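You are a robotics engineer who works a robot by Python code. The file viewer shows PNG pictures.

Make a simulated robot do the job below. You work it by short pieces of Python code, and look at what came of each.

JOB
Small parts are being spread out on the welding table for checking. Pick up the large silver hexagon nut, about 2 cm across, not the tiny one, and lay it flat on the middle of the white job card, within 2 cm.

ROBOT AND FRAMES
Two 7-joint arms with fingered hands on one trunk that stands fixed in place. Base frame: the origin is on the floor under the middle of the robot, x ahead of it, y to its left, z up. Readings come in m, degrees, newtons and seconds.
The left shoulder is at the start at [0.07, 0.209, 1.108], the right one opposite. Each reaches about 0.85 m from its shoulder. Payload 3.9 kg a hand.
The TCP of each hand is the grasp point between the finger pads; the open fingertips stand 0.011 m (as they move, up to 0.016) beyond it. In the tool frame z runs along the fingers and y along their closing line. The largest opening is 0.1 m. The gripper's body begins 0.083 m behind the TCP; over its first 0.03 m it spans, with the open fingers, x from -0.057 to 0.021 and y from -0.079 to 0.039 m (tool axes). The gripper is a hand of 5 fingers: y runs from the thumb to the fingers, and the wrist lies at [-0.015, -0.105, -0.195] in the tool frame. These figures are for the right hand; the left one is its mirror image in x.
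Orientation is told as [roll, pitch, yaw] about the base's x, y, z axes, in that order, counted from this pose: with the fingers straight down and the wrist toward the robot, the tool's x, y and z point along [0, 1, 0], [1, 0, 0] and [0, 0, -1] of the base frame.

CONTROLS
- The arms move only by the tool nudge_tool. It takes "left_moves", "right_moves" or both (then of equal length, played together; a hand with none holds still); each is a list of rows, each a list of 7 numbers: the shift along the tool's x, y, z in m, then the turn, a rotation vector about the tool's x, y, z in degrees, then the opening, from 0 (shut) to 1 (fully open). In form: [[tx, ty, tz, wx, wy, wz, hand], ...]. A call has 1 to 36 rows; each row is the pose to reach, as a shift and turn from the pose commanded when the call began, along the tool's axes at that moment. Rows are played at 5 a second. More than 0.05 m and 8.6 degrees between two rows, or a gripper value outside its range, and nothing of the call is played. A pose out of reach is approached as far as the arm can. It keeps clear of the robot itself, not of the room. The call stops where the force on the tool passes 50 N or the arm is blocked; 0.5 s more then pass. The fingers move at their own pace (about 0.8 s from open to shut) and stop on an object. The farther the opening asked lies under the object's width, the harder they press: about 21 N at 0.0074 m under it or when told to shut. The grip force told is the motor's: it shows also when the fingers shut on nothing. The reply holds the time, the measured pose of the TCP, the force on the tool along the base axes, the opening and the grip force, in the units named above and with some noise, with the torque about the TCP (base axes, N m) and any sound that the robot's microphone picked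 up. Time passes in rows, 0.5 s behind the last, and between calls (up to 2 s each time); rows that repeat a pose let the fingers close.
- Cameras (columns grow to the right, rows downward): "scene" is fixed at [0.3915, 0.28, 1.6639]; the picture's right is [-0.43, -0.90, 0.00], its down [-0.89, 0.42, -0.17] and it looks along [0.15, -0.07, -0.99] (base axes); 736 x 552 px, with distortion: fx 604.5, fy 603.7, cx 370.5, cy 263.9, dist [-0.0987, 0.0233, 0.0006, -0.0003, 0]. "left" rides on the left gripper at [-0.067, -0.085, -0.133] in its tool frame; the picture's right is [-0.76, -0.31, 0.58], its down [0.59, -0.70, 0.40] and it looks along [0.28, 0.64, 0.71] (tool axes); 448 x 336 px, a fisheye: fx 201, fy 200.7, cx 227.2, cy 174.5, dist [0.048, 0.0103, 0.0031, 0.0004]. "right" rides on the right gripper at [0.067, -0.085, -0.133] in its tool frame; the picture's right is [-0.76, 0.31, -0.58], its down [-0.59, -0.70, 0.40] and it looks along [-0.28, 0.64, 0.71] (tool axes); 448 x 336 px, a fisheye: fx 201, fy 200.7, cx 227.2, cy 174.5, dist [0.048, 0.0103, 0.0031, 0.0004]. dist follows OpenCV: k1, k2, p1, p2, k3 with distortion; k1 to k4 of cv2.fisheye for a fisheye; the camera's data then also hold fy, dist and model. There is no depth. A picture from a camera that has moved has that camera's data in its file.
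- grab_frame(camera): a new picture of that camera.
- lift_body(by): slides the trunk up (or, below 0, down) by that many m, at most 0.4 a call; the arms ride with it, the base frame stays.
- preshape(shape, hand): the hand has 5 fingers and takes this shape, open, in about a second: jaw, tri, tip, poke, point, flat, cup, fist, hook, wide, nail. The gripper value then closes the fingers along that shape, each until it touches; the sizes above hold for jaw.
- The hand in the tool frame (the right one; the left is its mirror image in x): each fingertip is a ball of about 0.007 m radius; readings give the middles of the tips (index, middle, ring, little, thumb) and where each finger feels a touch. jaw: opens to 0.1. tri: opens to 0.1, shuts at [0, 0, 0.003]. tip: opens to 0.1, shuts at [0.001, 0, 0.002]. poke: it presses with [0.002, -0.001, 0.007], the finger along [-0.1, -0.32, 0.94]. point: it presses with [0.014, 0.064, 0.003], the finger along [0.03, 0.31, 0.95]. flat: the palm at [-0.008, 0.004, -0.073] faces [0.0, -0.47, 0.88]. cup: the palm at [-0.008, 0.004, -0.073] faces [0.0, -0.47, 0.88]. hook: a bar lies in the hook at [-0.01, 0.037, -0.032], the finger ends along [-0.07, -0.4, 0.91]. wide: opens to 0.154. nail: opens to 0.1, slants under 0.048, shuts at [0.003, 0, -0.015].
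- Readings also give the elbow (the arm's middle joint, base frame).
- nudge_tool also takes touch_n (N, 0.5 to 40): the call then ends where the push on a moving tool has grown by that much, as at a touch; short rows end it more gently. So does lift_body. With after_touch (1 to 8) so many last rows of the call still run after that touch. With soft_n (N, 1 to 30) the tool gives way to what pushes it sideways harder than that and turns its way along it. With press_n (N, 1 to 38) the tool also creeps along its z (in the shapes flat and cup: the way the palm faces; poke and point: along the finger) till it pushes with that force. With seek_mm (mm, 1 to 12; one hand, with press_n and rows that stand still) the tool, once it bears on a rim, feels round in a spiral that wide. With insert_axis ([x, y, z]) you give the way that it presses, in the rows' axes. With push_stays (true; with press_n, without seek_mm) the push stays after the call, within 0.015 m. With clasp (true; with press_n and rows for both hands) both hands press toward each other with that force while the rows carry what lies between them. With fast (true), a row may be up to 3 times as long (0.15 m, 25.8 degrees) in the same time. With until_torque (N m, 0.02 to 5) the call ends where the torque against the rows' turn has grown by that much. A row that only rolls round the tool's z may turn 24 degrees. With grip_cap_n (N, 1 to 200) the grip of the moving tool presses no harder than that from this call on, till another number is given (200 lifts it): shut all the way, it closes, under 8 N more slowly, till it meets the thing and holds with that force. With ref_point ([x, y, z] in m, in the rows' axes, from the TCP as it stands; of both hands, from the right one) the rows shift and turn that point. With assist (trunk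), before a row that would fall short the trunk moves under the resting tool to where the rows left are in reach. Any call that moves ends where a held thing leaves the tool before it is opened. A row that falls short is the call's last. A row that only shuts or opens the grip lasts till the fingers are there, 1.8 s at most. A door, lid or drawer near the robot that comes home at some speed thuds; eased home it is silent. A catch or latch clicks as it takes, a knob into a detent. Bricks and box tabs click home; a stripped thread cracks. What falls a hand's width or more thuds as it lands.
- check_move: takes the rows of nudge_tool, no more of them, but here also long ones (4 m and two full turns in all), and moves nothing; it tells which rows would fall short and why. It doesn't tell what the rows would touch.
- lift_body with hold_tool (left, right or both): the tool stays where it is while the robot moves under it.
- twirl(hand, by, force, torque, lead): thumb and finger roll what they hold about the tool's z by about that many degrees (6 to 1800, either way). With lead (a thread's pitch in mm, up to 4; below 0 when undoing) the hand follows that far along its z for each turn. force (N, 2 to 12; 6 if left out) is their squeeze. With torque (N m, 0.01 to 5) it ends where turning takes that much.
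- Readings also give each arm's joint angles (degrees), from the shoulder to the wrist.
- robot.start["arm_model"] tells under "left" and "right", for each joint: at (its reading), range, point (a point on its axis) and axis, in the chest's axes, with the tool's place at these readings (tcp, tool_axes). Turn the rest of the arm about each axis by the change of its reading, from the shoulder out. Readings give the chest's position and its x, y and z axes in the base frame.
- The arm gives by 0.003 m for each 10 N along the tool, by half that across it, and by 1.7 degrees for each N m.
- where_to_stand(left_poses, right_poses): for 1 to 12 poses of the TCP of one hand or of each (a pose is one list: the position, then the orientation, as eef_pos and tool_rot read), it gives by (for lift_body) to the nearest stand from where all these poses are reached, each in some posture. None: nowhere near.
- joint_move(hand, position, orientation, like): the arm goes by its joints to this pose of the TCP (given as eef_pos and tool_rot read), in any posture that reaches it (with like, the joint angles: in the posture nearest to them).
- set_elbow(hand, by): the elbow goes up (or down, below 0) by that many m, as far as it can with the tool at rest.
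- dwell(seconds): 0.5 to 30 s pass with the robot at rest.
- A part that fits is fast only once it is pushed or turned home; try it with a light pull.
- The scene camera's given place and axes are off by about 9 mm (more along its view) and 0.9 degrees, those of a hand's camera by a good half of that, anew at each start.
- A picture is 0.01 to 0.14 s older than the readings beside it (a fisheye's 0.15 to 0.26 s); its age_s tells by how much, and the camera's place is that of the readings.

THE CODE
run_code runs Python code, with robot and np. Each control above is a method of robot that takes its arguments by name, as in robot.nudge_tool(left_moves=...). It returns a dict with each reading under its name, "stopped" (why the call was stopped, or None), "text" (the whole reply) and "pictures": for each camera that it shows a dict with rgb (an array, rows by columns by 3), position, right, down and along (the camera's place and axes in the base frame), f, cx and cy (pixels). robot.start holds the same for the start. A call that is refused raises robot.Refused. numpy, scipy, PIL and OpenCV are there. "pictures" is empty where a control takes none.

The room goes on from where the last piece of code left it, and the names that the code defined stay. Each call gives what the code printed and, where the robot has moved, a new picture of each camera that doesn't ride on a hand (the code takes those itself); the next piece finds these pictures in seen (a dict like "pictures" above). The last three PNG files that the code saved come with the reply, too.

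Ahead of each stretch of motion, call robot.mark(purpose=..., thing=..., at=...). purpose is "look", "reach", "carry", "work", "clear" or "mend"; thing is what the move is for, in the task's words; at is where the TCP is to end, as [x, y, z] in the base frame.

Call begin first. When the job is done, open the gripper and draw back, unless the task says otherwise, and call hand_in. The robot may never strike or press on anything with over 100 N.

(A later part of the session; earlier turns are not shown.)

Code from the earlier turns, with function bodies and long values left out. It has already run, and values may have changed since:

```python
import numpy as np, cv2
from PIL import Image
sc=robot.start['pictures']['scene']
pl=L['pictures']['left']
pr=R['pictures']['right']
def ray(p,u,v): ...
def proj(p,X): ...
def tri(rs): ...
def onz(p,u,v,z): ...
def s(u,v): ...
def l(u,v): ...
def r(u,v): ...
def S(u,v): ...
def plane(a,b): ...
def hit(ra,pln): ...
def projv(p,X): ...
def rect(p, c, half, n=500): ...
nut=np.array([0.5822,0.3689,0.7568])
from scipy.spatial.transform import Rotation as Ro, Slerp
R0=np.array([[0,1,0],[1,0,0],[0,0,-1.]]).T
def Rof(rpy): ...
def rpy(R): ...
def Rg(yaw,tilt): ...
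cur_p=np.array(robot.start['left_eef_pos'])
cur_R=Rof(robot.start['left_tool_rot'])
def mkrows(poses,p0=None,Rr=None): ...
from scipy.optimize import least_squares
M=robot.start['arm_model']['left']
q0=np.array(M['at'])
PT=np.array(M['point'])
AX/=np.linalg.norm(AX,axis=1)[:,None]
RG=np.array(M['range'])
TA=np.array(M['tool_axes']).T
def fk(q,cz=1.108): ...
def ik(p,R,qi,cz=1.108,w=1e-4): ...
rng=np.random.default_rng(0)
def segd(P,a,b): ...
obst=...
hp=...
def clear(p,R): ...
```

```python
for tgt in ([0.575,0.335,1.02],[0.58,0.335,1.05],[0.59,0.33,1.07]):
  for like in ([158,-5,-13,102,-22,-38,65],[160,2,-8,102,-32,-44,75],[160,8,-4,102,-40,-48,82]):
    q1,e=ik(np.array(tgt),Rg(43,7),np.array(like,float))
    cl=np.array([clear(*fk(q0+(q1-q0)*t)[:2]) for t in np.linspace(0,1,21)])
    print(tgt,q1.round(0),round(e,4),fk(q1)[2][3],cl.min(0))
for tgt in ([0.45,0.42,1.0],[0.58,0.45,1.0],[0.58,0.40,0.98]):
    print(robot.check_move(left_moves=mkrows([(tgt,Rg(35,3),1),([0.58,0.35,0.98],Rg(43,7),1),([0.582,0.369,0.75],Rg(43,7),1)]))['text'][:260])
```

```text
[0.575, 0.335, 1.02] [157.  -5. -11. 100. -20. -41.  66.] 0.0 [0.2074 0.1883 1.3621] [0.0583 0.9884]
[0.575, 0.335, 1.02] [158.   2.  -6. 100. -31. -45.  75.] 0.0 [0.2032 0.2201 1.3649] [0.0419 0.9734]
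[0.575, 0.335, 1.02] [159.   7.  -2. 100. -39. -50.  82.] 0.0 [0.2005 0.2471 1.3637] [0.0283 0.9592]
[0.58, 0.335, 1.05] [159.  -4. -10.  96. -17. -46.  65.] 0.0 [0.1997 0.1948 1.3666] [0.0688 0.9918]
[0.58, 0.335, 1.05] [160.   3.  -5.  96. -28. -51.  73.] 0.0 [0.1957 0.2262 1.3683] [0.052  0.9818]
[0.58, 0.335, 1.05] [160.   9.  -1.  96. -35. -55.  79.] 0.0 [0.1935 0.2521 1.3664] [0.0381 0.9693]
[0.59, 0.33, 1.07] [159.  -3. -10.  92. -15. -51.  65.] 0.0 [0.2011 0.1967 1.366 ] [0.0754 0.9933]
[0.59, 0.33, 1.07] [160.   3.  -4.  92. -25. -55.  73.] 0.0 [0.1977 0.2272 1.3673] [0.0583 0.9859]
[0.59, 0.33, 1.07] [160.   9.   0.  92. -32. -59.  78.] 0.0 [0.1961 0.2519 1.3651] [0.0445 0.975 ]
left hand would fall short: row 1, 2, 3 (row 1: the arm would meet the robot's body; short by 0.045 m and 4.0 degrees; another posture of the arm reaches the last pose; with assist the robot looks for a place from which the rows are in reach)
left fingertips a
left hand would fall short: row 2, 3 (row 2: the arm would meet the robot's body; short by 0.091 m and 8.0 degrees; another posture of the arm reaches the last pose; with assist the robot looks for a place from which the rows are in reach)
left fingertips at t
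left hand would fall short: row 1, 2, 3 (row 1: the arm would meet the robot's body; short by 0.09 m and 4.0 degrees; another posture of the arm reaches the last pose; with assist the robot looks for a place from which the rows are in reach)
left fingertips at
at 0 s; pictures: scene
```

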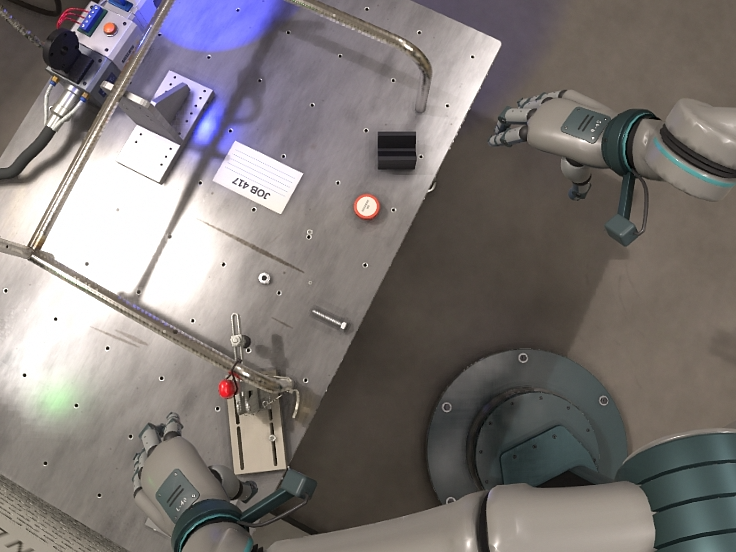

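```python
Rn=Rg(43,7)
tgt=np.array([0.603,0.344,1.03])
q1,e=ik(tgt,Rn,np.array([156,0,-7,96,-28,-46,73.]))
cl=np.array([clear(*fk(q0+(q1-q0)*t)[:2]) for t in np.linspace(0,1,21)]).min(0)
print(q1,e,cl)
assert cl[0]>0.04
robot.mark(purpose='reach',thing='large silver hexagon nut',at=[0.582,0.369,0.75])
o=robot.joint_move(hand='left',position=tgt.tolist(),orientation=rpy(Rn).tolist(),like=q1.tolist())
print(o['text'])
cur_p=tgt.copy();cur_R=Rn.copy()
p1=robot.grab_frame(camera='left')['pictures']['left']
Image.fromarray(p1['rgb']).resize((1120,840),Image.BICUBIC).save('l.png')
```

```text
[154.0955   2.4446  -6.8646  91.3904 -26.7915 -48.1366  71.4793] 1.312541990948722e-08 [0.0484 0.9803]
clock: 2.7
left_eef_pos: [0.6027, 0.3428, 1.0307]
left_tool_rot: [7.2, -0.1, 43.0]
left_force: [-1.0, -0.4, 0.2]
left_wrist_torque: [0.0, -0.01, 0.0]
left_opening: 0.0996
left_grasp_force: 0.1
left_shape: jaw
left_fingertips: [[-0.006, 0.0546, 0.0005], [0.0108, 0.0574, 0.004], [0.0285, 0.0584, 0.0007], [0.0432, 0.0544, -0.0205], [-0.0003, -0.0579, 0.0027]]
left_joint angles: [153.9, 0.9, -8.0, 91.5, -24.8, -47.3, 70.0]
left_elbow: [0.2248, 0.2188, 1.3529]
right_eef_pos: [0.5097, 0.0001, 1.0038]
right_tool_rot: [0.0, 0.0, 27.7]
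right_force: [-0.8, 0.3, -0.3]
right_wrist_torque: [-0.01, 0.0, -0.01]
right_opening: 0.0999
right_grasp_force: 0.0
right_shape: jaw
right_fingertips: [[0.0058, 0.0554, 0.0005], [-0.0108, 0.0571, 0.0042], [-0.0283, 0.057, 0.0001], [-0.0432, 0.0532, -0.021], [-0.0004, -0.0585, 0.0028]]
right_joint angles: [143.8, 28.2, 48.7, 113.8, 89.0, 45.3, -141.0]
right_elbow: [0.2415, -0.327, 1.3098]
trunk travel left (down, up): [-0.75, 0.09]
chest position: [0.0005, 0.0006, 1.108]
chest axes: [[1.0, 0.0, -0.0002], [0.0, 1.0, 0.0], [0.0002, 0.0, 1.0]]
at 3 s; pictures: scene, l.png
```

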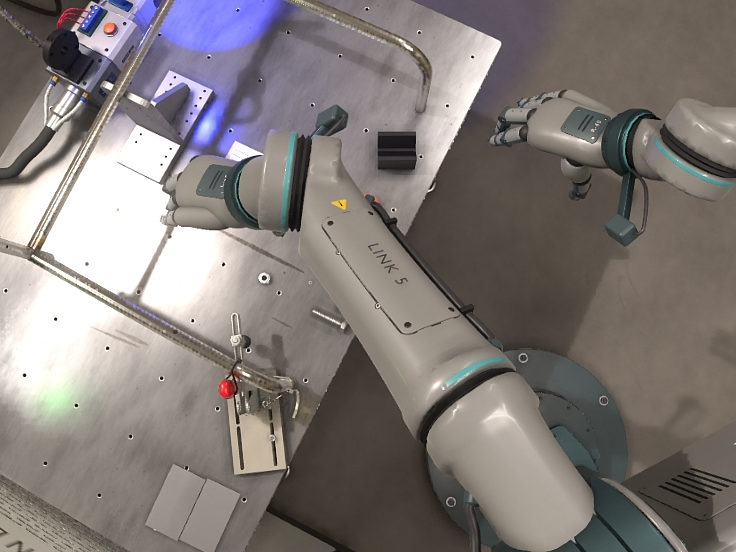

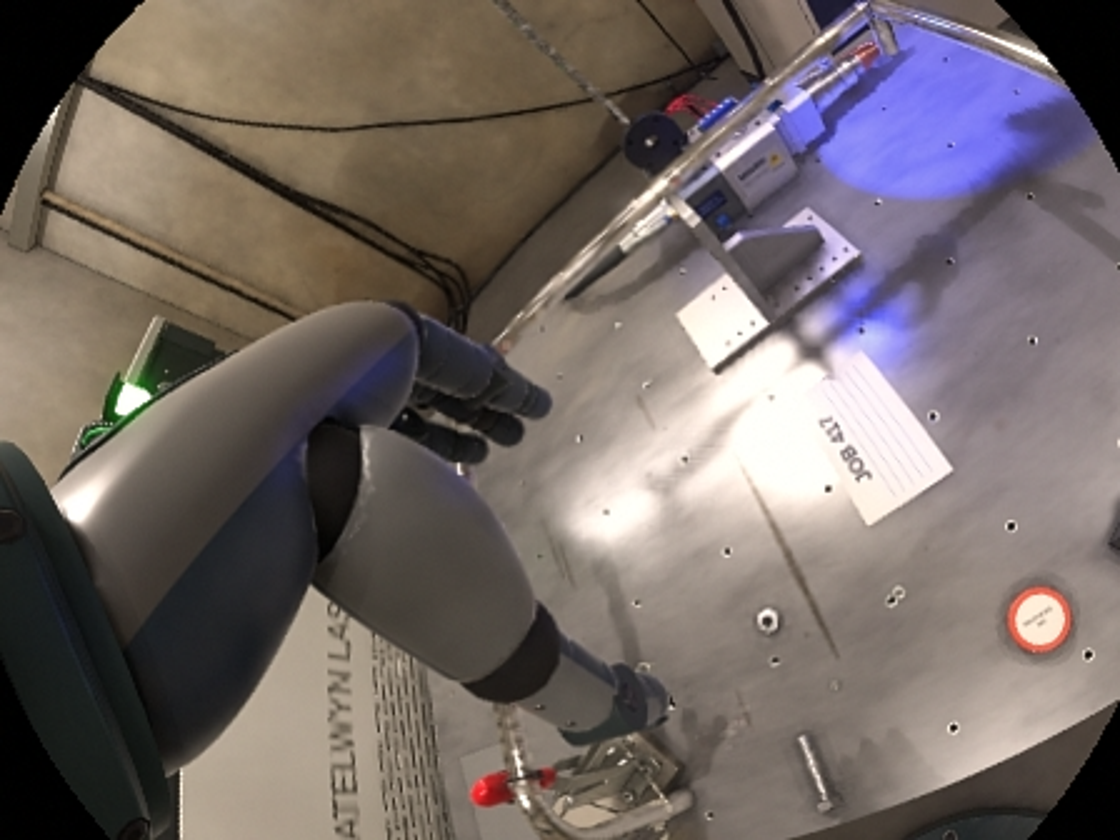

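```python
def show(o,h='left'):
    print('stopped',o['stopped']); print('\n'.join(x for x in o['text'].split('\n') if not x.startswith('right_') and not x.startswith('chest axes')))
o=robot.preshape(shape='nail',hand='left'); show(o)
o=robot.lift_body(by=-0.1); show(o)
cur_p=cur_p+[0,0,-0.1]
p2=robot.grab_frame(camera='left')['pictures']['left']
Image.fromarray(p2['rgb']).resize((1344,1008),Image.BICUBIC).save('l.png')
print(robot.check_move(left_moves=mkrows([([0.582,0.369,0.742],Rg(43,7),.27),([0.59,0.36,0.8],Rg(43,7),.27),([0.735,0.313,0.8],Rg(20,7),.27),([0.735,0.313,0.742],Rg(20,7),.27)]))['text'])
```

```text
stopped None
clock: 3.6
left_eef_pos: [0.6025, 0.343, 1.031]
left_tool_rot: [7.1, -0.1, 43.0]
left_force: [0.3, 0.2, 0.1]
left_wrist_torque: [0.02, -0.01, 0.02]
left_opening: 0.0996
left_grasp_force: 0.1
left_shape: nail
left_fingertips: [[-0.0009, 0.0551, 0.0002], [0.0084, -0.0098, -0.0281], [0.0245, -0.0147, -0.0336], [0.0355, -0.012, -0.0388], [-0.0003, -0.0579, 0.0027]]
left_joint angles: [154.0, 0.9, -8.0, 91.6, -24.9, -47.3, 70.0]
left_elbow: [0.2241, 0.2158, 1.3543]
trunk travel left (down, up): [-0.75, 0.09]
chest position: [0.0003, 0.0006, 1.108]
stopped None
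clock: 5.4
left_eef_pos: [0.6023, 0.3438, 0.9311]
left_tool_rot: [7.1, -0.1, 43.0]
left_force: [-0.3, 0.8, -0.2]
left_wrist_torque: [0.01, 0.02, 0.0]
left_opening: 0.0995
left_grasp_force: 0.0
left_shape: nail
left_fingertips: [[-0.0016, 0.0545, -0.0007], [0.0089, -0.0123, -0.0329], [0.0229, -0.0161, -0.0406], [0.0329, -0.0143, -0.0482], [-0.0003, -0.0579, 0.0027]]
left_joint angles: [153.9, 0.7, -8.2, 91.2, -24.2, -47.3, 69.5]
left_elbow: [0.2236, 0.2153, 1.2536]
trunk travel left (down, up): [-0.65, 0.19]
chest position: [-0.0001, 0.0002, 1.0078]
every row is in reach
left fingertips at the last pose, as now bent (base frame): [[0.787, 0.331, 0.743], [0.722, 0.314, 0.775], [0.714, 0.324, 0.784], [0.712, 0.333, 0.794], [0.68, 0.293, 0.739]]
at 5 s; pictures: scene, l.png
```

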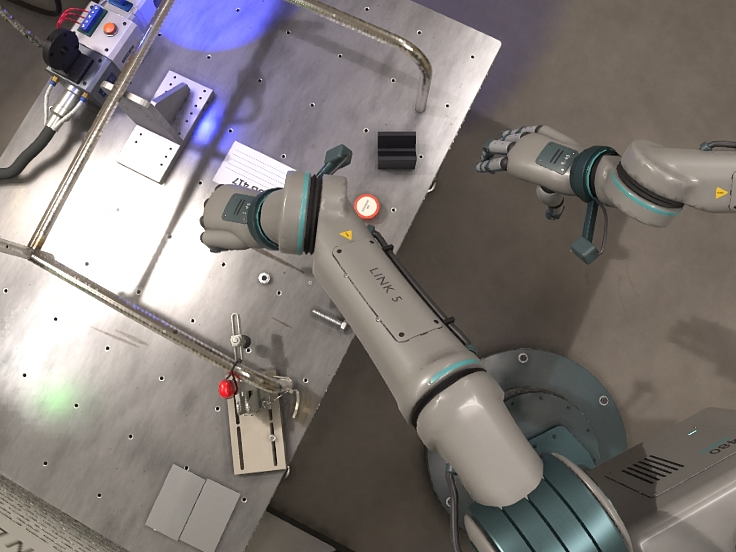

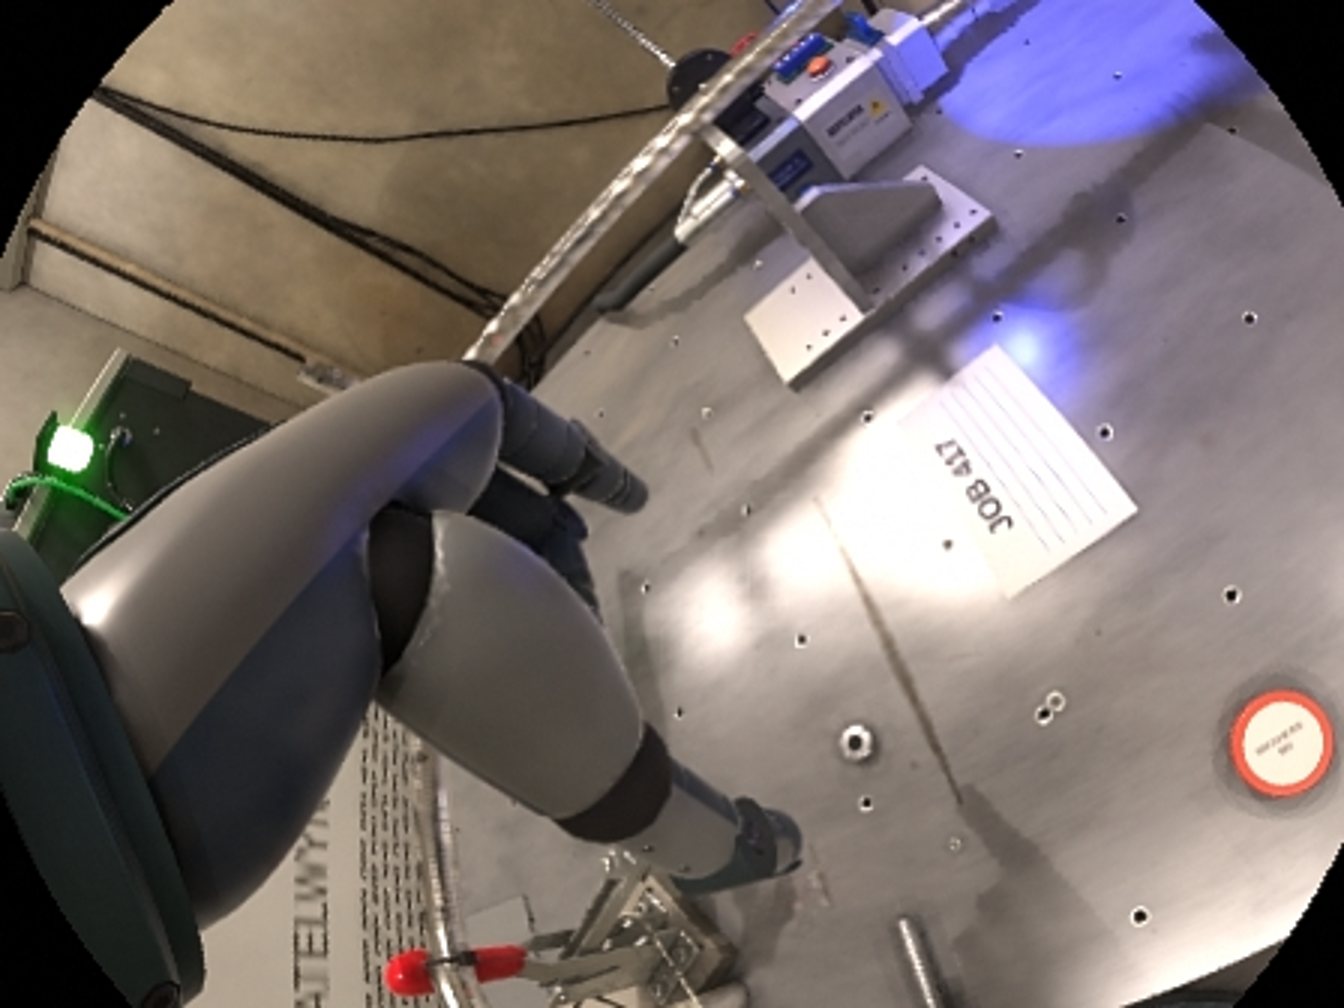

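```python
def blob(p,uv,rad=4):
    g=p['rgb'].astype(float).mean(2);u,v=int(round(uv[0])),int(round(uv[1]))
    if not(8<u<g.shape[1]-8 and 8<v<g.shape[0]-8): return None
    w=cv2.GaussianBlur(g,(0,0),0.7)[v-rad:v+rad+1,u-rad:u+rad+1];j,i=np.unravel_index(w.argmin(),w.shape)
    u+=i-rad;v+=j-rad
    w=g[v-2:v+3,u-2:u+3];bg=np.median(g[v-4:v+5,u-4:u+5])
    if w.min()>0.6*bg: return None
    ww=np.clip(max(bg,np.percentile(w,60))*0.85-w,0,None);yy,xx=np.mgrid[-2:3,-2:3]
    return np.array([u+(ww*xx).sum()/ww.sum(),v+(ww*yy).sum()/ww.sum()])
H=[(558,585),(730,530),(447,528),(617,473),(507,419),(675,365),(786,419),(567,312),(732,260),(461,260),(401,365),(625,210),(520,160),(385,641),(611,760),(277,583),(680,112),(786,160),(417,114)]
views=[('s',sc),('l',pl),('r',pr),('l',p1),('l',p2)]
obs=[];X0=[]
for k,(u,v) in enumerate(H):
    uv=blob(sc,((u+.5)/2-.5,(v+.5)/2-.5),2)
    if uv is None: uv=np.array([(u+.5)/2-.5,(v+.5)/2-.5])
    X=onz(sc,*uv,0.752);X0.append(X[:2]);obs.append((k,0,uv))
    for vi in range(1,5):
        b=blob(views[vi][1],proj(views[vi][1],X))
        if b is not None: obs.append((k,vi,b))
def corr(p,e):
    A=np.array([p['right'],p['down'],p['along']]).T
    B=A@Ro.from_rotvec(e[3:]).as_matrix();q=dict(p);q['position']=p['position']+A@e[:3];q['right'],q['down'],q['along']=B.T
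    return q
idx={'s':0,'l':6,'r':12}
def fit(obs,views,X0):
    def f(x):
        vs=[corr(p,x[idx[c]:idx[c]+6]) for c,p in views];P=x[19:].reshape(-1,2)
        res=[(np.array(projv(vs[vi],np.r_[P[k],x[18]]))-uv)/0.35 for k,vi,uv in obs]
        pri=x[:18]/np.r_[[.006]*3,[.009]*3,[.003]*3,[.005]*3,[.003]*3,[.005]*3]
        return np.r_[np.ravel(res),pri]
    o=least_squares(f,np.r_[np.zeros(18),0.752,np.ravel(X0)],loss='soft_l1',x_scale=0.003)
    rr=np.linalg.norm(o.fun[:-18].reshape(-1,2),axis=1)*.35
    return o,rr
o_,rr=fit(obs,views,X0)
obs=[ob for ob,r_ in zip(obs,rr) if r_<1.2]; o_,rr=fit(obs,views,X0)
x=o_.x;print(len(obs),[sum(1 for ob in obs if ob[1]==i) for i in range(5)],rr.mean(),x[:18].reshape(3,6),x[18],np.sqrt(np.diag(np.linalg.inv(o_.jac.T@o_.jac)))[:21])
vs=[corr(p,x[idx[c]:idx[c]+6]) for c,p in views]
zt=x[18]
for v in vs:
    b=blob(v,proj(v,nut)); print(b, None if b is None else onz(v,*b,zt+0.007))
cs=[onz(vs[0],180+(u+.5)/4-.5,110+(v+.5)/4-.5,zt) for u,v in [(222,123),(494,254),(405,417),(131,283)]]
print(np.array(cs),np.mean(cs,0))
print([onz(vs[4],(u+.5)/3-.5,(v+.5)/3-.5,zt) for u,v in [(996,344),(1139,511),(1011,599)]])
print('bartip',tri([ray(vs[0],234.75,313.75),ray(vs[1],318.5,138.9),ray(vs[2],87.3,51.3)]))
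Image.fromarray(np.hstack([rect(v,np.r_[nut[:2],zt+.008],0.02) for v in (vs[0],vs[3],vs[4])])).save('a.png')
```

```text
code11:10: RuntimeWarning: invalid value encountered in scalar divide
  return np.array([u+(ww*xx).sum()/ww.sum(),v+(ww*yy).sum()/ww.sum()])
Traceback (most recent call last):
  File "code11", line 35, in <module>
    o_,rr=fit(obs,views,X0)
          ~~~^^^^^^^^^^^^^^
  File "code11", line 32, in fit
    o=least_squares(f,np.r_[np.zeros(18),0.752,np.ravel(X0)],loss='soft_l1',x_scale=0.003)
ValueError: Residuals are not finite in the initial point.
at 5 s; pictures: none, as the robot has not moved
```

```python
obs=[ob for ob in obs if np.isfinite(ob[2]).all()]
X0=[X if np.isfinite(X).all() else onz(sc,(H[k][0]+.5)/2-.5,(H[k][1]+.5)/2-.5,0.752)[:2] for k,X in enumerate(X0)]
o_,rr=fit(obs,views,X0)
obs=[ob for ob,r_ in zip(obs,rr) if r_<1.2]; o_,rr=fit(obs,views,X0)
x=o_.x;print(len(obs),[sum(1 for ob in obs if ob[1]==i) for i in range(5)],rr.mean(),x[:18].reshape(3,6),x[18],np.sqrt(np.diag(np.linalg.pinv(o_.jac.T@o_.jac)))[:21])
vs=[corr(p,x[idx[c]:idx[c]+6]) for c,p in views]
zt=x[18]
for v in vs:
    b=blob(v,proj(v,nut)); print(b, None if b is None else onz(v,*b,zt+0.007))
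cs=[onz(vs[0],180+(u+.5)/4-.5,110+(v+.5)/4-.5,zt) for u,v in [(222,123),(494,254),(405,417),(131,283)]]
print(np.array(cs),np.mean(cs,0))
print([onz(vs[4],(u+.5)/3-.5,(v+.5)/3-.5,zt) for u,v in [(996,344),(1139,511),(1011,599)]])
print('bartip',tri([ray(vs[0],234.75,313.75),ray(vs[1],318.5,138.9),ray(vs[2],87.3,51.3)]))
Image.fromarray(np.hstack([rect(v,np.r_[nut[:2],zt+.008],0.02) for v in (vs[0],vs[3],vs[4])])).save('a.png')
```

```text
61 [19, 11, 3, 14, 14] 0.3047441684254704 [[ 0.0057  0.0029 -0.0193  0.0028 -0.0038 -0.0022]
 [-0.0008 -0.0022  0.0131 -0.0081  0.0126 -0.0065]
 [-0.0026  0.0003 -0.0015 -0.0011 -0.0032  0.0018]] 0.7504419373382734 [0.0059 0.0047 0.0057 0.0046 0.0057 0.003  0.0025 0.0028 0.0042 0.0027
 0.0024 0.0022 0.0035 0.0026 0.0031 0.0045 0.0055 0.0047 0.0033 0.0024
 0.0027]
[263.5171 277.6328] [0.581  0.3719 0.7574]
[346.1517 135.9022] [0.5814 0.3715 0.7574]
[105.8922  92.5271] [0.5736 0.3606 0.7574]
[306.4121 248.1691] [0.5791 0.3721 0.7574]
[284.5206 247.1807] [0.5811 0.3712 0.7574]
[[0.8117 0.3255 0.7504]
 [0.7121 0.2472 0.7504]
 [0.6651 0.3068 0.7504]
 [0.7643 0.3854 0.7504]] [0.7383 0.3162 0.7504]
[array([0.8131, 0.3261, 0.7504]), array([0.7114, 0.2469, 0.7504]), array([0.6649, 0.306 , 0.7504])]
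bartip (array([0.5345, 0.4215, 0.837 ]), [np.float64(0.0005602915121006702), np.float64(0.000883905307580359), np.float64(0.00040676139978706533)])
at 5 s; pictures: a.png
```

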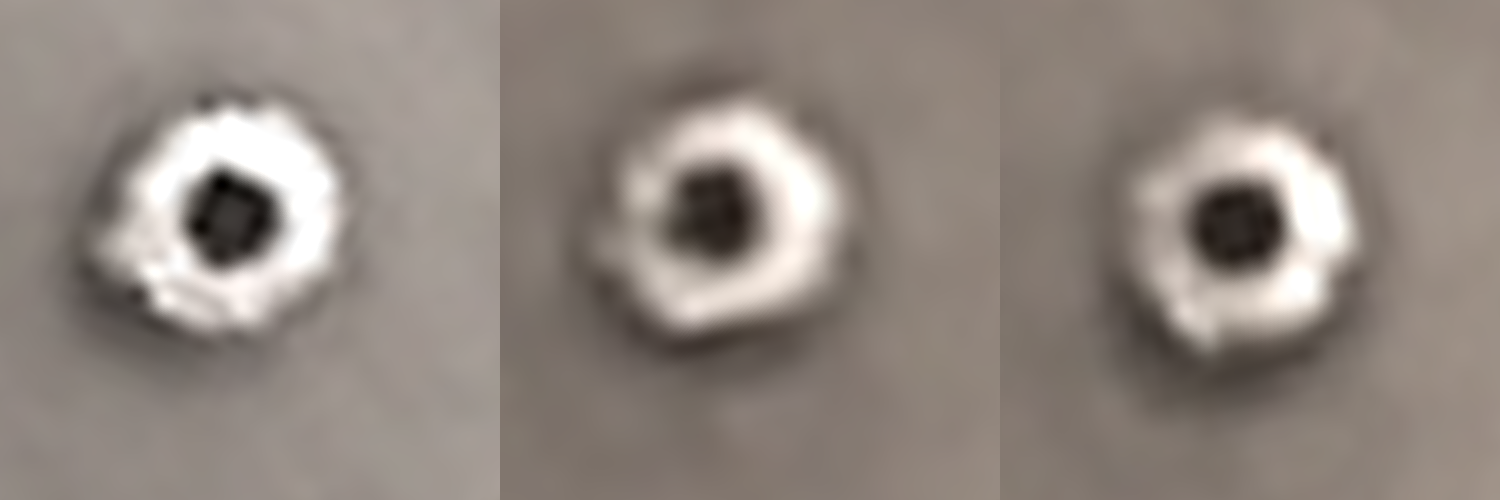

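```python
nut=np.array([0.581,0.3713,0.7544]); card=np.array([0.7383,0.3162,0.7504])
cur_g=1.0
def line(p1_,R1,g1,n,ease=True):
    sl=Slerp([0,1],Ro.from_matrix([cur_R,R1]));out=[]
    for i in range(1,n+1):
        t=i/n; t=0.5*t+0.5*(3*t*t-2*t**3) if ease else t
        out.append((cur_p+(np.array(p1_)-cur_p)*t,sl(t).as_matrix(),cur_g+(g1-cur_g)*min(1,i/max(1,n-1))))
    return out
def go(poses,**kw):
    global cur_p,cur_R,cur_g
    o=robot.nudge_tool(left_moves=mkrows(poses),**kw)
    cur_p,cur_R,cur_g=np.array(poses[-1][0],float),poses[-1][1],poses[-1][2]
    show(o);return o
T=nut-Rn[:,2]*0.04+Rn[:,0]*0.001
robot.mark(purpose='reach',thing='large silver hexagon nut',at=T.round(3).tolist())
o=go(line(T,Rn,0.29,7))
p3=robot.grab_frame(camera='left')['pictures']['left']
Image.fromarray(p3['rgb']).resize((1344,1008),Image.BICUBIC).save('l.png')
pr3=robot.grab_frame(camera='right')['pictures']['right']
Image.fromarray(pr3['rgb']).crop((0,0,224,168)).resize((1120,840),Image.BICUBIC).save('r.png')
```

```text
stopped None
clock: 7.3
left_eef_pos: [0.583, 0.3684, 0.7949]
left_tool_rot: [7.2, -0.1, 43.0]
left_force: [-0.4, 0.7, -0.5]
left_wrist_torque: [-0.02, 0.01, 0.05]
left_opening: 0.0277
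left_grasp_force: 0.0
left_shape: nail
left_fingertips: [[-0.0027, 0.0181, -0.0148], [0.0084, -0.0119, -0.0329], [0.0228, -0.0171, -0.0418], [0.0329, -0.0157, -0.0488], [-0.0015, -0.0211, -0.0156]]
left_joint angles: [140.0, -5.5, -16.7, 99.6, -32.3, -22.1, 73.6]
left_elbow: [0.2759, 0.1912, 1.208]
left joints allow a turn about the tool's z of: [150.0, -100.0]
trunk travel left (down, up): [-0.65, 0.19]
chest position: [0.0003, 0.0001, 1.0078]
at 8 s; pictures: scene, l.png, r.png
```

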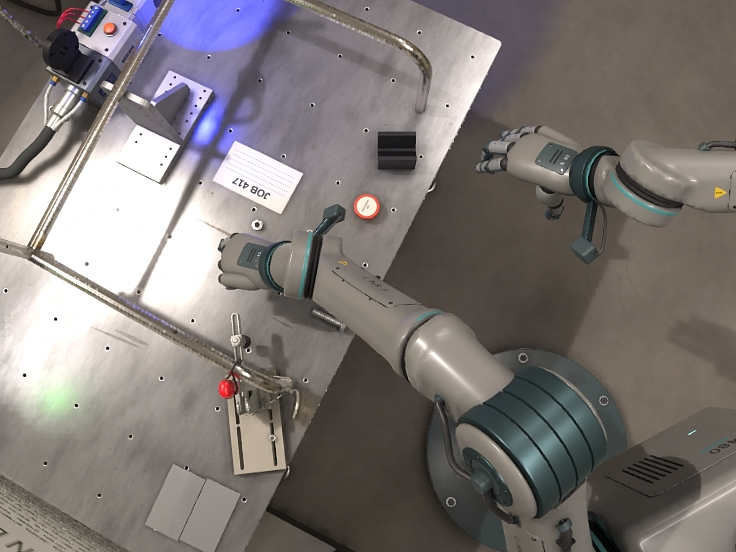

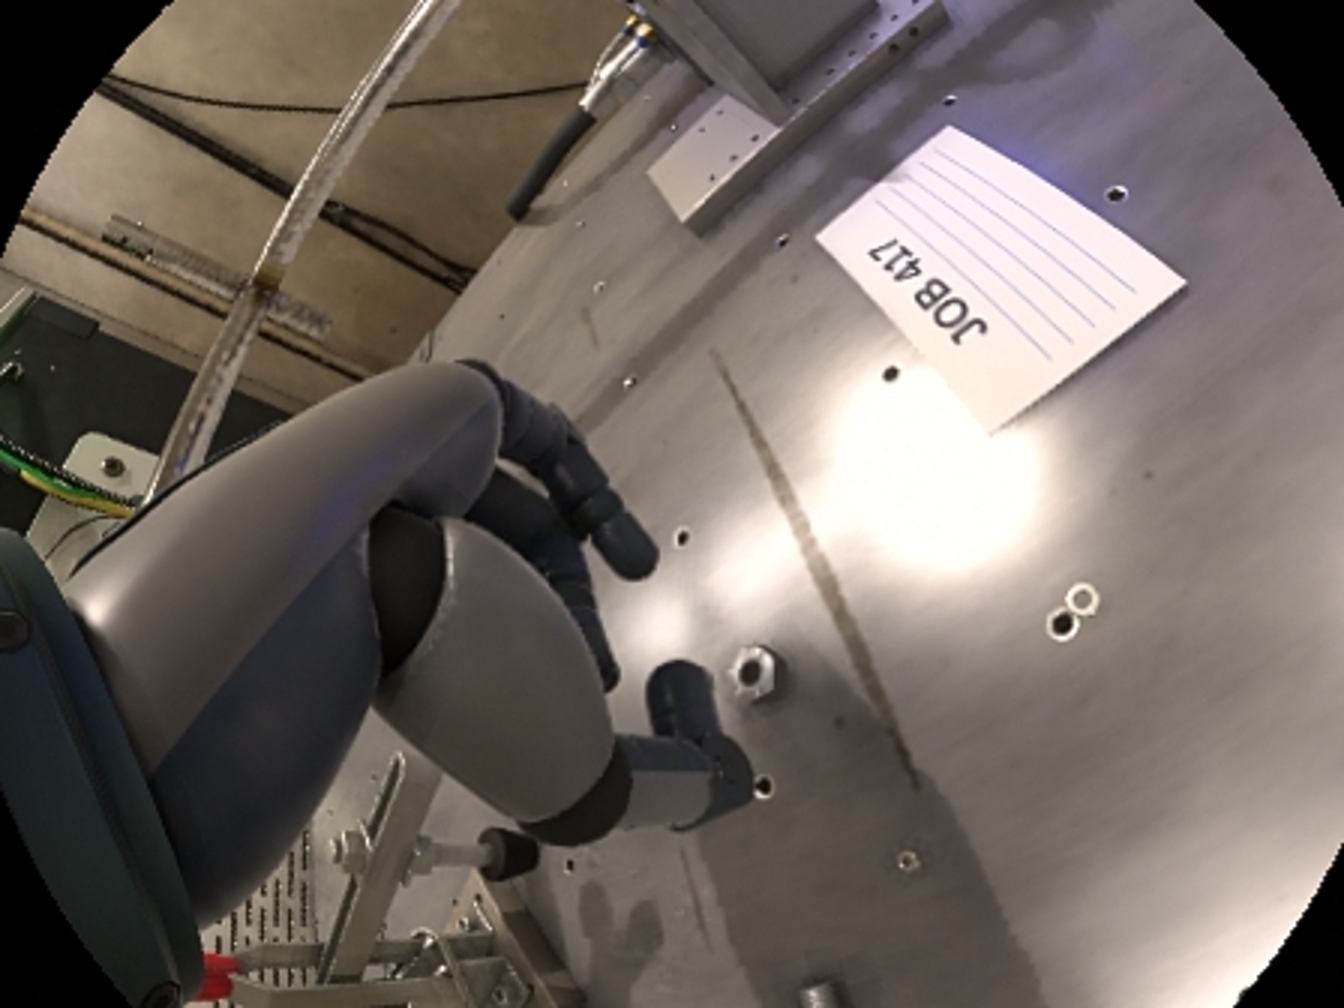

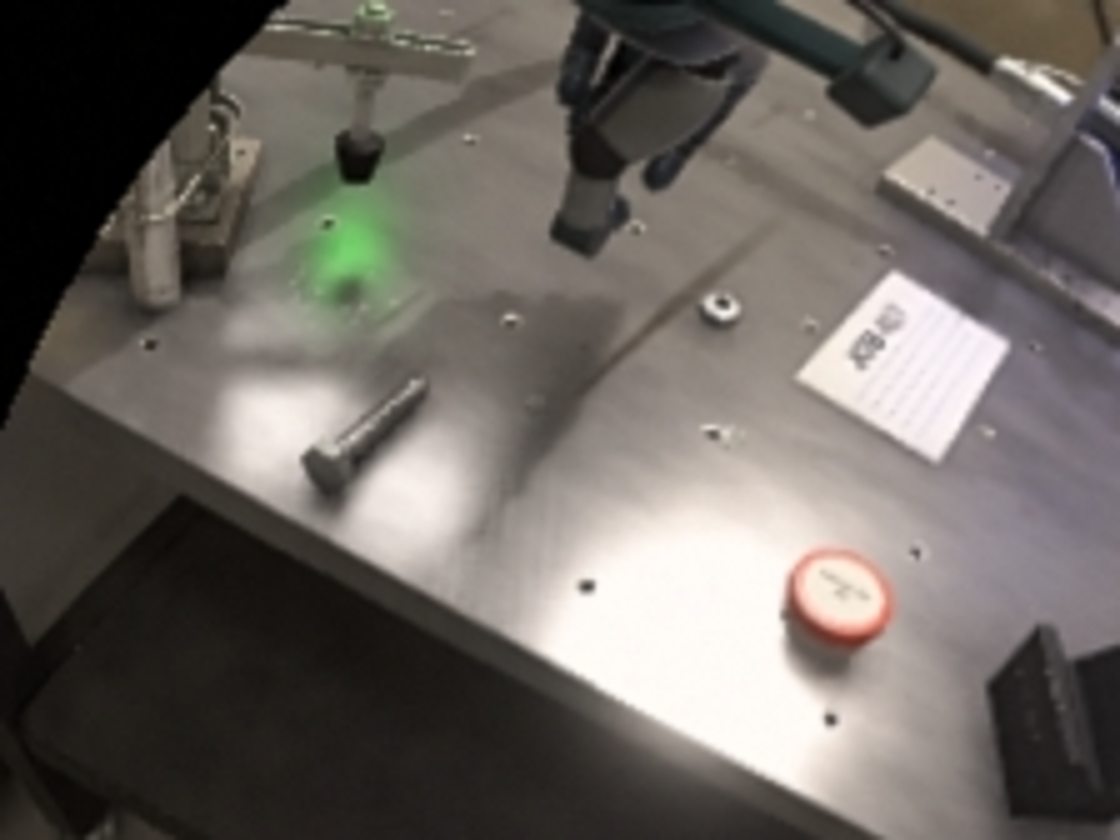

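```python
print(p3['age_s'],pr3['age_s'])
p4=robot.grab_frame(camera='left')['pictures']['left']
Image.fromarray(p4['rgb']).resize((1344,1008),Image.BICUBIC).save('l.png')
s4=robot.grab_frame(camera='scene')['pictures']['scene']
Image.fromarray(s4['rgb']).crop((180,110,440,370)).resize((1040,1040),Image.BICUBIC).save('a.png')
pr4=robot.grab_frame(camera='right')['pictures']['right']
Image.fromarray(pr4['rgb']).crop((0,0,224,168)).resize((1120,840),Image.BICUBIC).save('r.png')
```

```text
0.153 0.23
at 8 s; pictures: l.png, a.png, r.png
```

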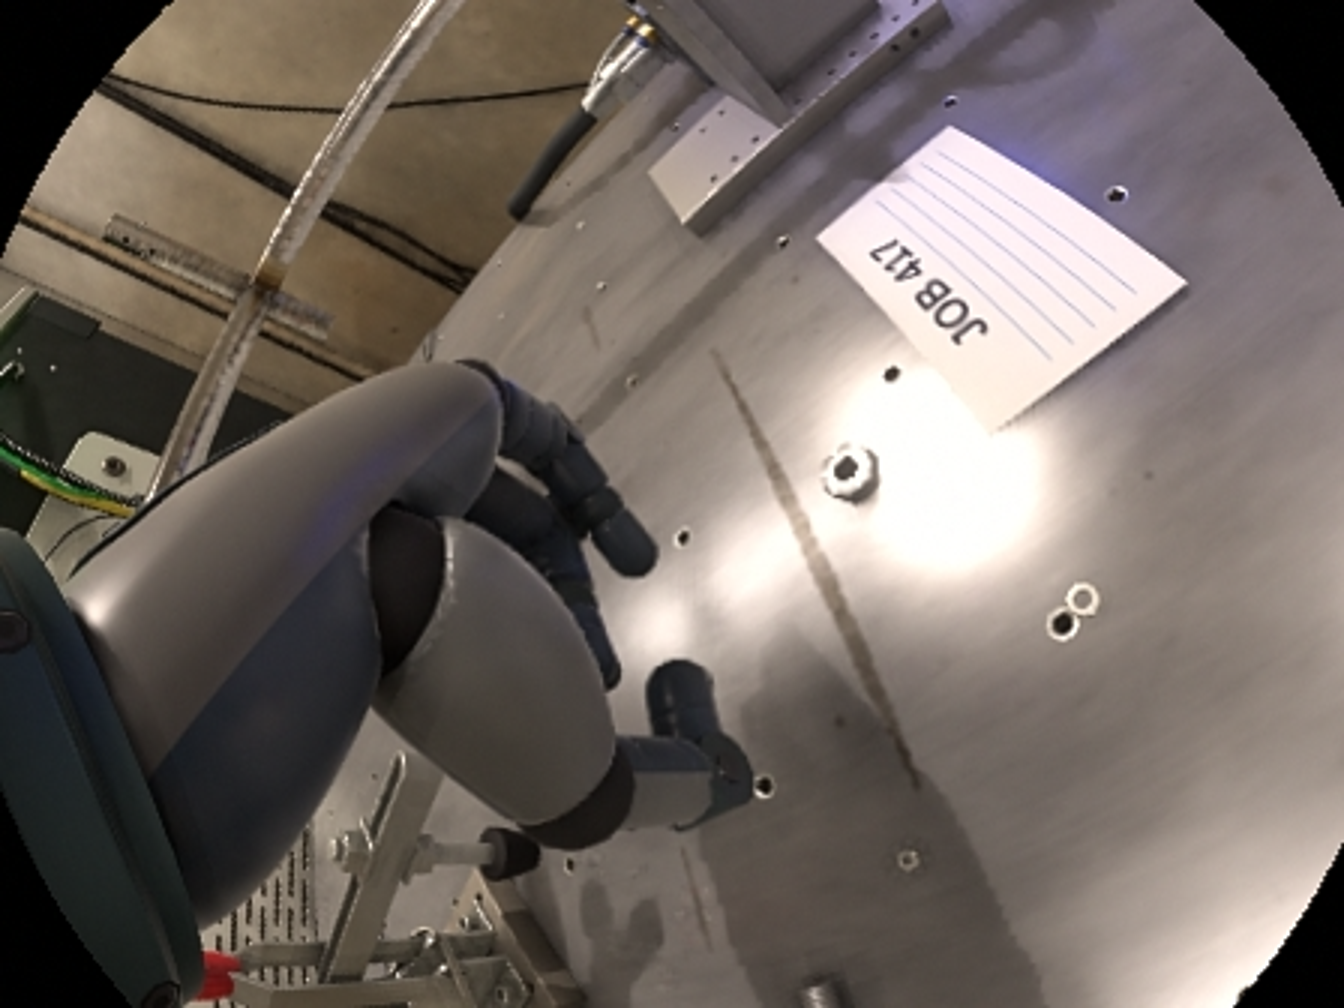

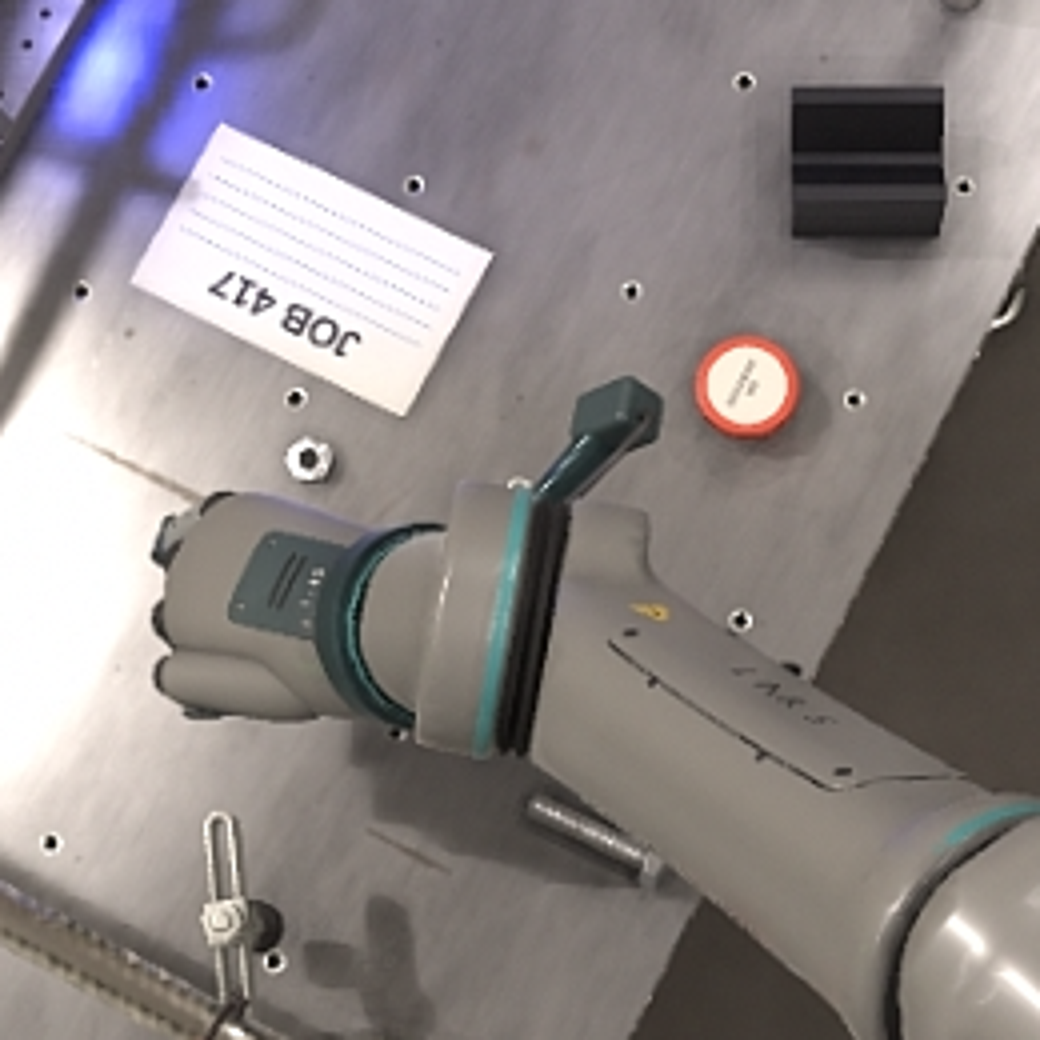

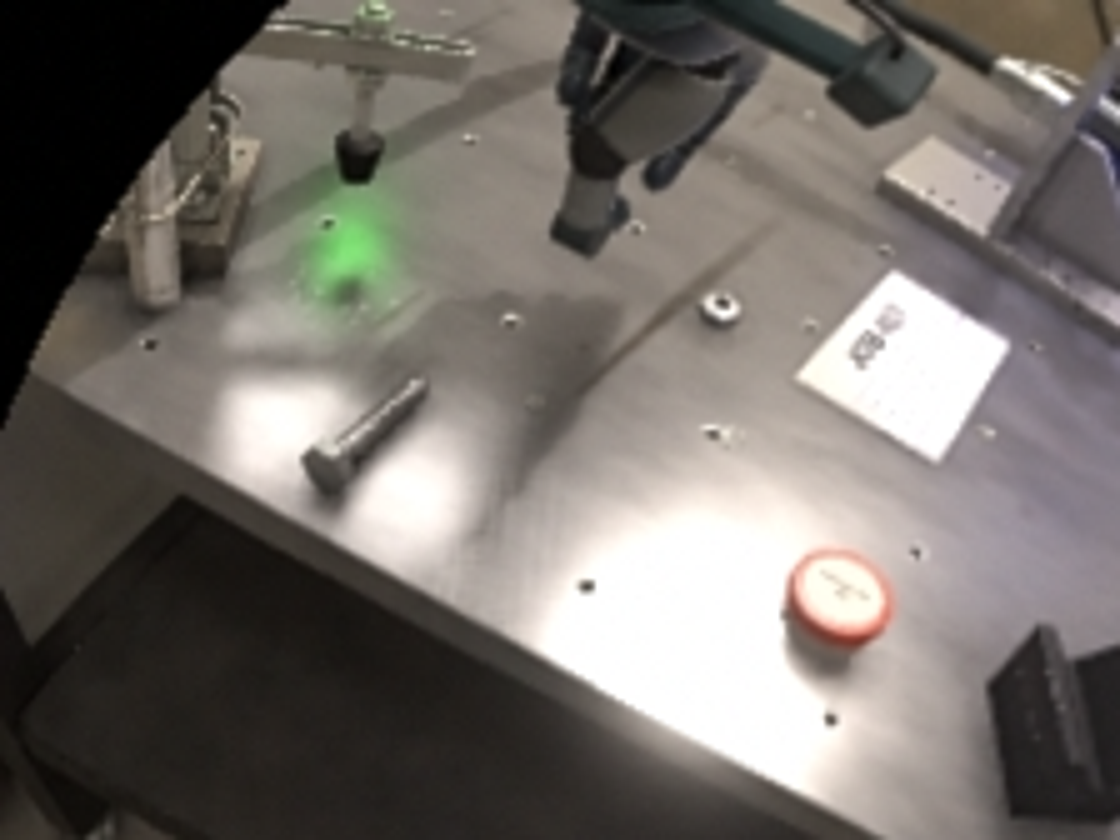

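```python
views=[('s',sc),('l',pl),('r',pr),('l',p1),('l',p2),('l',p4),('r',pr4)]
P=x[19:].reshape(-1,2)
for vi in (5,6):
    c,p=views[vi]; v=corr(p,x[idx[c]:idx[c]+6])
    for k in range(len(P)):
        b=blob(v,proj(v,np.r_[P[k],zt]),3)
        if b is not None and np.isfinite(b).all() and np.linalg.norm(b-proj(v,np.r_[P[k],zt]))<3: obs.append((k,vi,b))
o_,rr=fit(obs,views,P)
obs=[ob for ob,r_ in zip(obs,rr) if r_<1.2]; o_,rr=fit(obs,views,P)
x=o_.x;zt=x[18];print(len(obs),[sum(1 for ob in obs if ob[1]==i) for i in range(7)],rr.mean(),x[:18].reshape(3,6),zt)
cl_=lambda p:corr(p,x[6:12]); cs_=lambda p:corr(p,x[0:6]); cr_=lambda p:corr(p,x[12:18])
rs=[ray(cs_(s4),180+308.5/4-.5,110+459.5/4-.5),ray(cl_(p4),846.5/3-.5,468.5/3-.5),ray(cr_(pr4),721.5/5-.5,305.5/5-.5)]
print(tri(rs)); print([o+d*(zt+.008-o[2])/d[2] for o,d in rs])
n2=rs[1][0]+rs[1][1]*(zt+.008-rs[1][0][2])/rs[1][1][2]
cs=[onz(cl_(p4),(u+.5)/3-.5,(v+.5)/3-.5,zt) for u,v in [(948,125),(1188,283),(991,435),(815,238)]];print(np.array(cs),np.mean(cs,0))
fl=[robot.grab_frame(camera='left')['pictures']['left'] for _ in range(6)]
fs=[robot.grab_frame(camera='scene')['pictures']['scene'] for _ in range(6)]
A=np.hstack([np.mean([rect(cs_(q),n2,.02) for q in fs],0),np.mean([rect(cl_(q),n2,.02) for q in fl],0)]).astype('u1')
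Image.fromarray(A).save('a.png')
# fingertips overlay
im=cv2.resize(p4['rgb'],None,fx=6,fy=6,interpolation=cv2.INTER_CUBIC)
tp=np.array(o['left_eef_pos']);tR=Rof(o['left_tool_rot'])
for f in (o['left_fingertips'][0],o['left_fingertips'][4]):
    X=tp+tR@f
    for v,col in ((p4,(255,0,0)),(cl_(p4),(0,255,0))):
        uv=(proj(v,X)+.5)*6; rad=201*0.007/np.linalg.norm(X-v['position'])*6
        cv2.circle(im,tuple(int(a) for a in uv),int(rad),col,1)
Image.fromarray(im[800:1600,1000:1900]).save('l.png')
```

```text
73 [19, 11, 3, 14, 14, 8, 4] 0.3659022655879224 [[ 0.0079  0.0012 -0.0228 -0.0016 -0.0024 -0.0011]
 [ 0.001  -0.0015  0.0103 -0.0109  0.0106 -0.0016]
 [ 0.0018  0.0023 -0.0047 -0.0071 -0.0119  0.0025]] 0.7487001695896621
(array([0.6512, 0.3501, 0.7563]), [np.float64(0.009955551328671269), np.float64(0.0010614711083899249), np.float64(0.00917510207076041)])
[array([0.6606, 0.3463, 0.7567]), array([0.6499, 0.3493, 0.7567]), array([0.6414, 0.3518, 0.7567])]
[[0.8124 0.326  0.7487]
 [0.7095 0.2454 0.7487]
 [0.6627 0.3058 0.7487]
 [0.764  0.3865 0.7487]] [0.7372 0.3159 0.7487]
at 8 s; pictures: a.png, l.png
```

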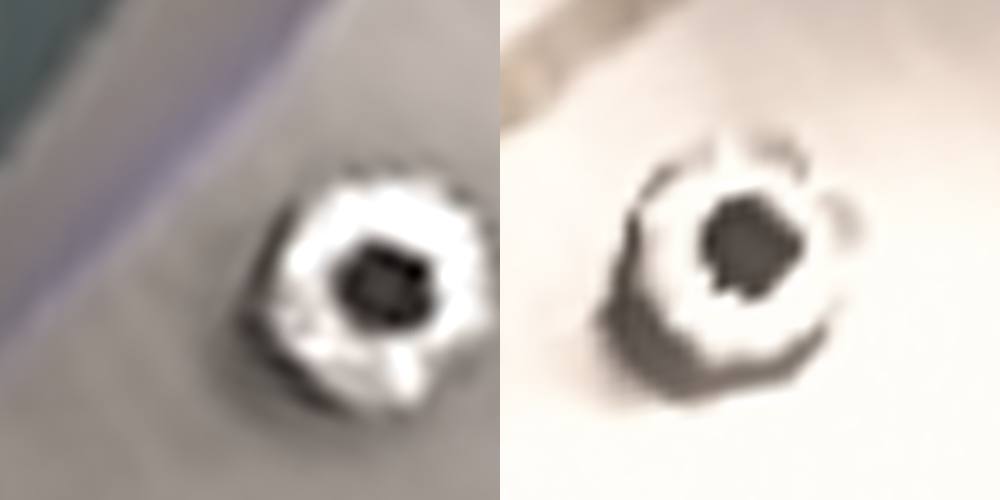

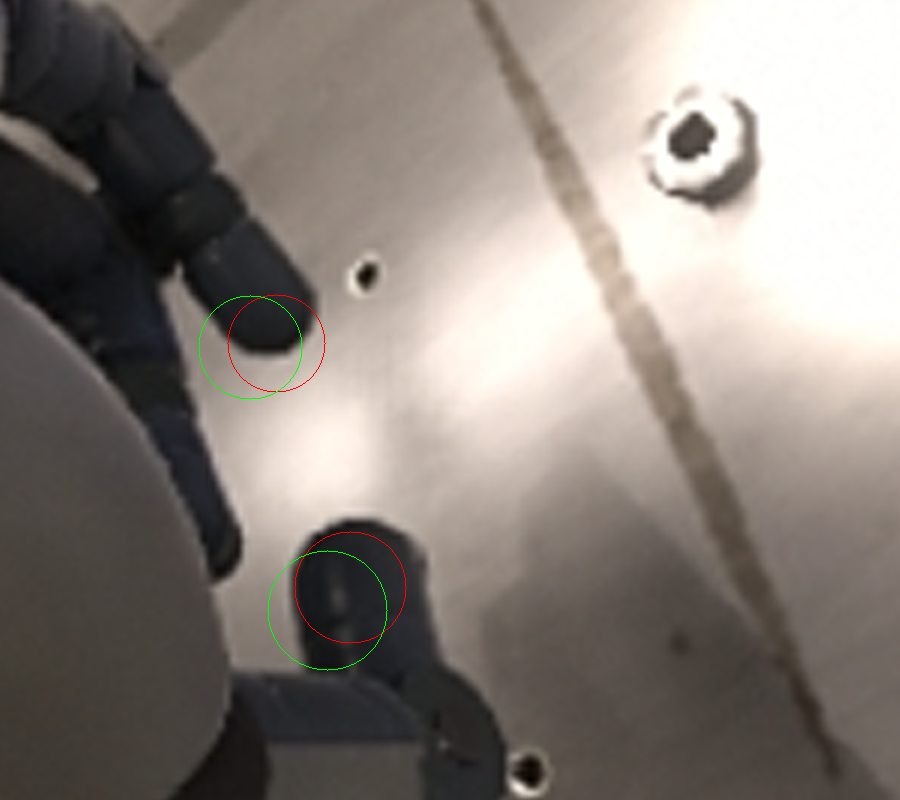

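```python
print([q['age_s'] for q in (p4,s4,pr4,fl[-1],fs[-1])])
o=robot.dwell(seconds=0.5);show(o)
p5=robot.grab_frame(camera='left')['pictures']['left']
s5=robot.grab_frame(camera='scene')['pictures']['scene']
pr5=robot.grab_frame(camera='right')['pictures']['right']
c=np.array([0.655,0.348,zt+.008])
Image.fromarray(np.hstack([rect(cs_(s5),c,.04),rect(cl_(p5),c,.04),rect(cr_(pr5),c,.04)])).save('a.png')
```

```text
[0.152, 0.098, 0.23, 0.152, 0.098]
stopped None
clock: 8.3
left_eef_pos: [0.5832, 0.3683, 0.7953]
left_tool_rot: [7.1, -0.1, 43.0]
left_force: [-0.3, 0.3, -0.1]
left_mean force: [0.22, 0.04, 0.17]
left_wrist_torque: [0.0, 0.0, 0.0]
left_opening: 0.0289
left_grasp_force: 0.0
left_shape: nail
left_fingertips: [[-0.0019, 0.0219, -0.0142], [0.0076, -0.0118, -0.0314], [0.0229, -0.0169, -0.0413], [0.033, -0.0152, -0.0492], [-0.0025, -0.0227, -0.0143]]
left_joint angles: [140.1, -5.5, -16.7, 99.6, -32.3, -22.1, 73.6]
left_elbow: [0.2759, 0.1912, 1.208]
trunk travel left (down, up): [-0.65, 0.19]
chest position: [0.0003, 0.0002, 1.0078]
at 8 s; pictures: scene, a.png
```

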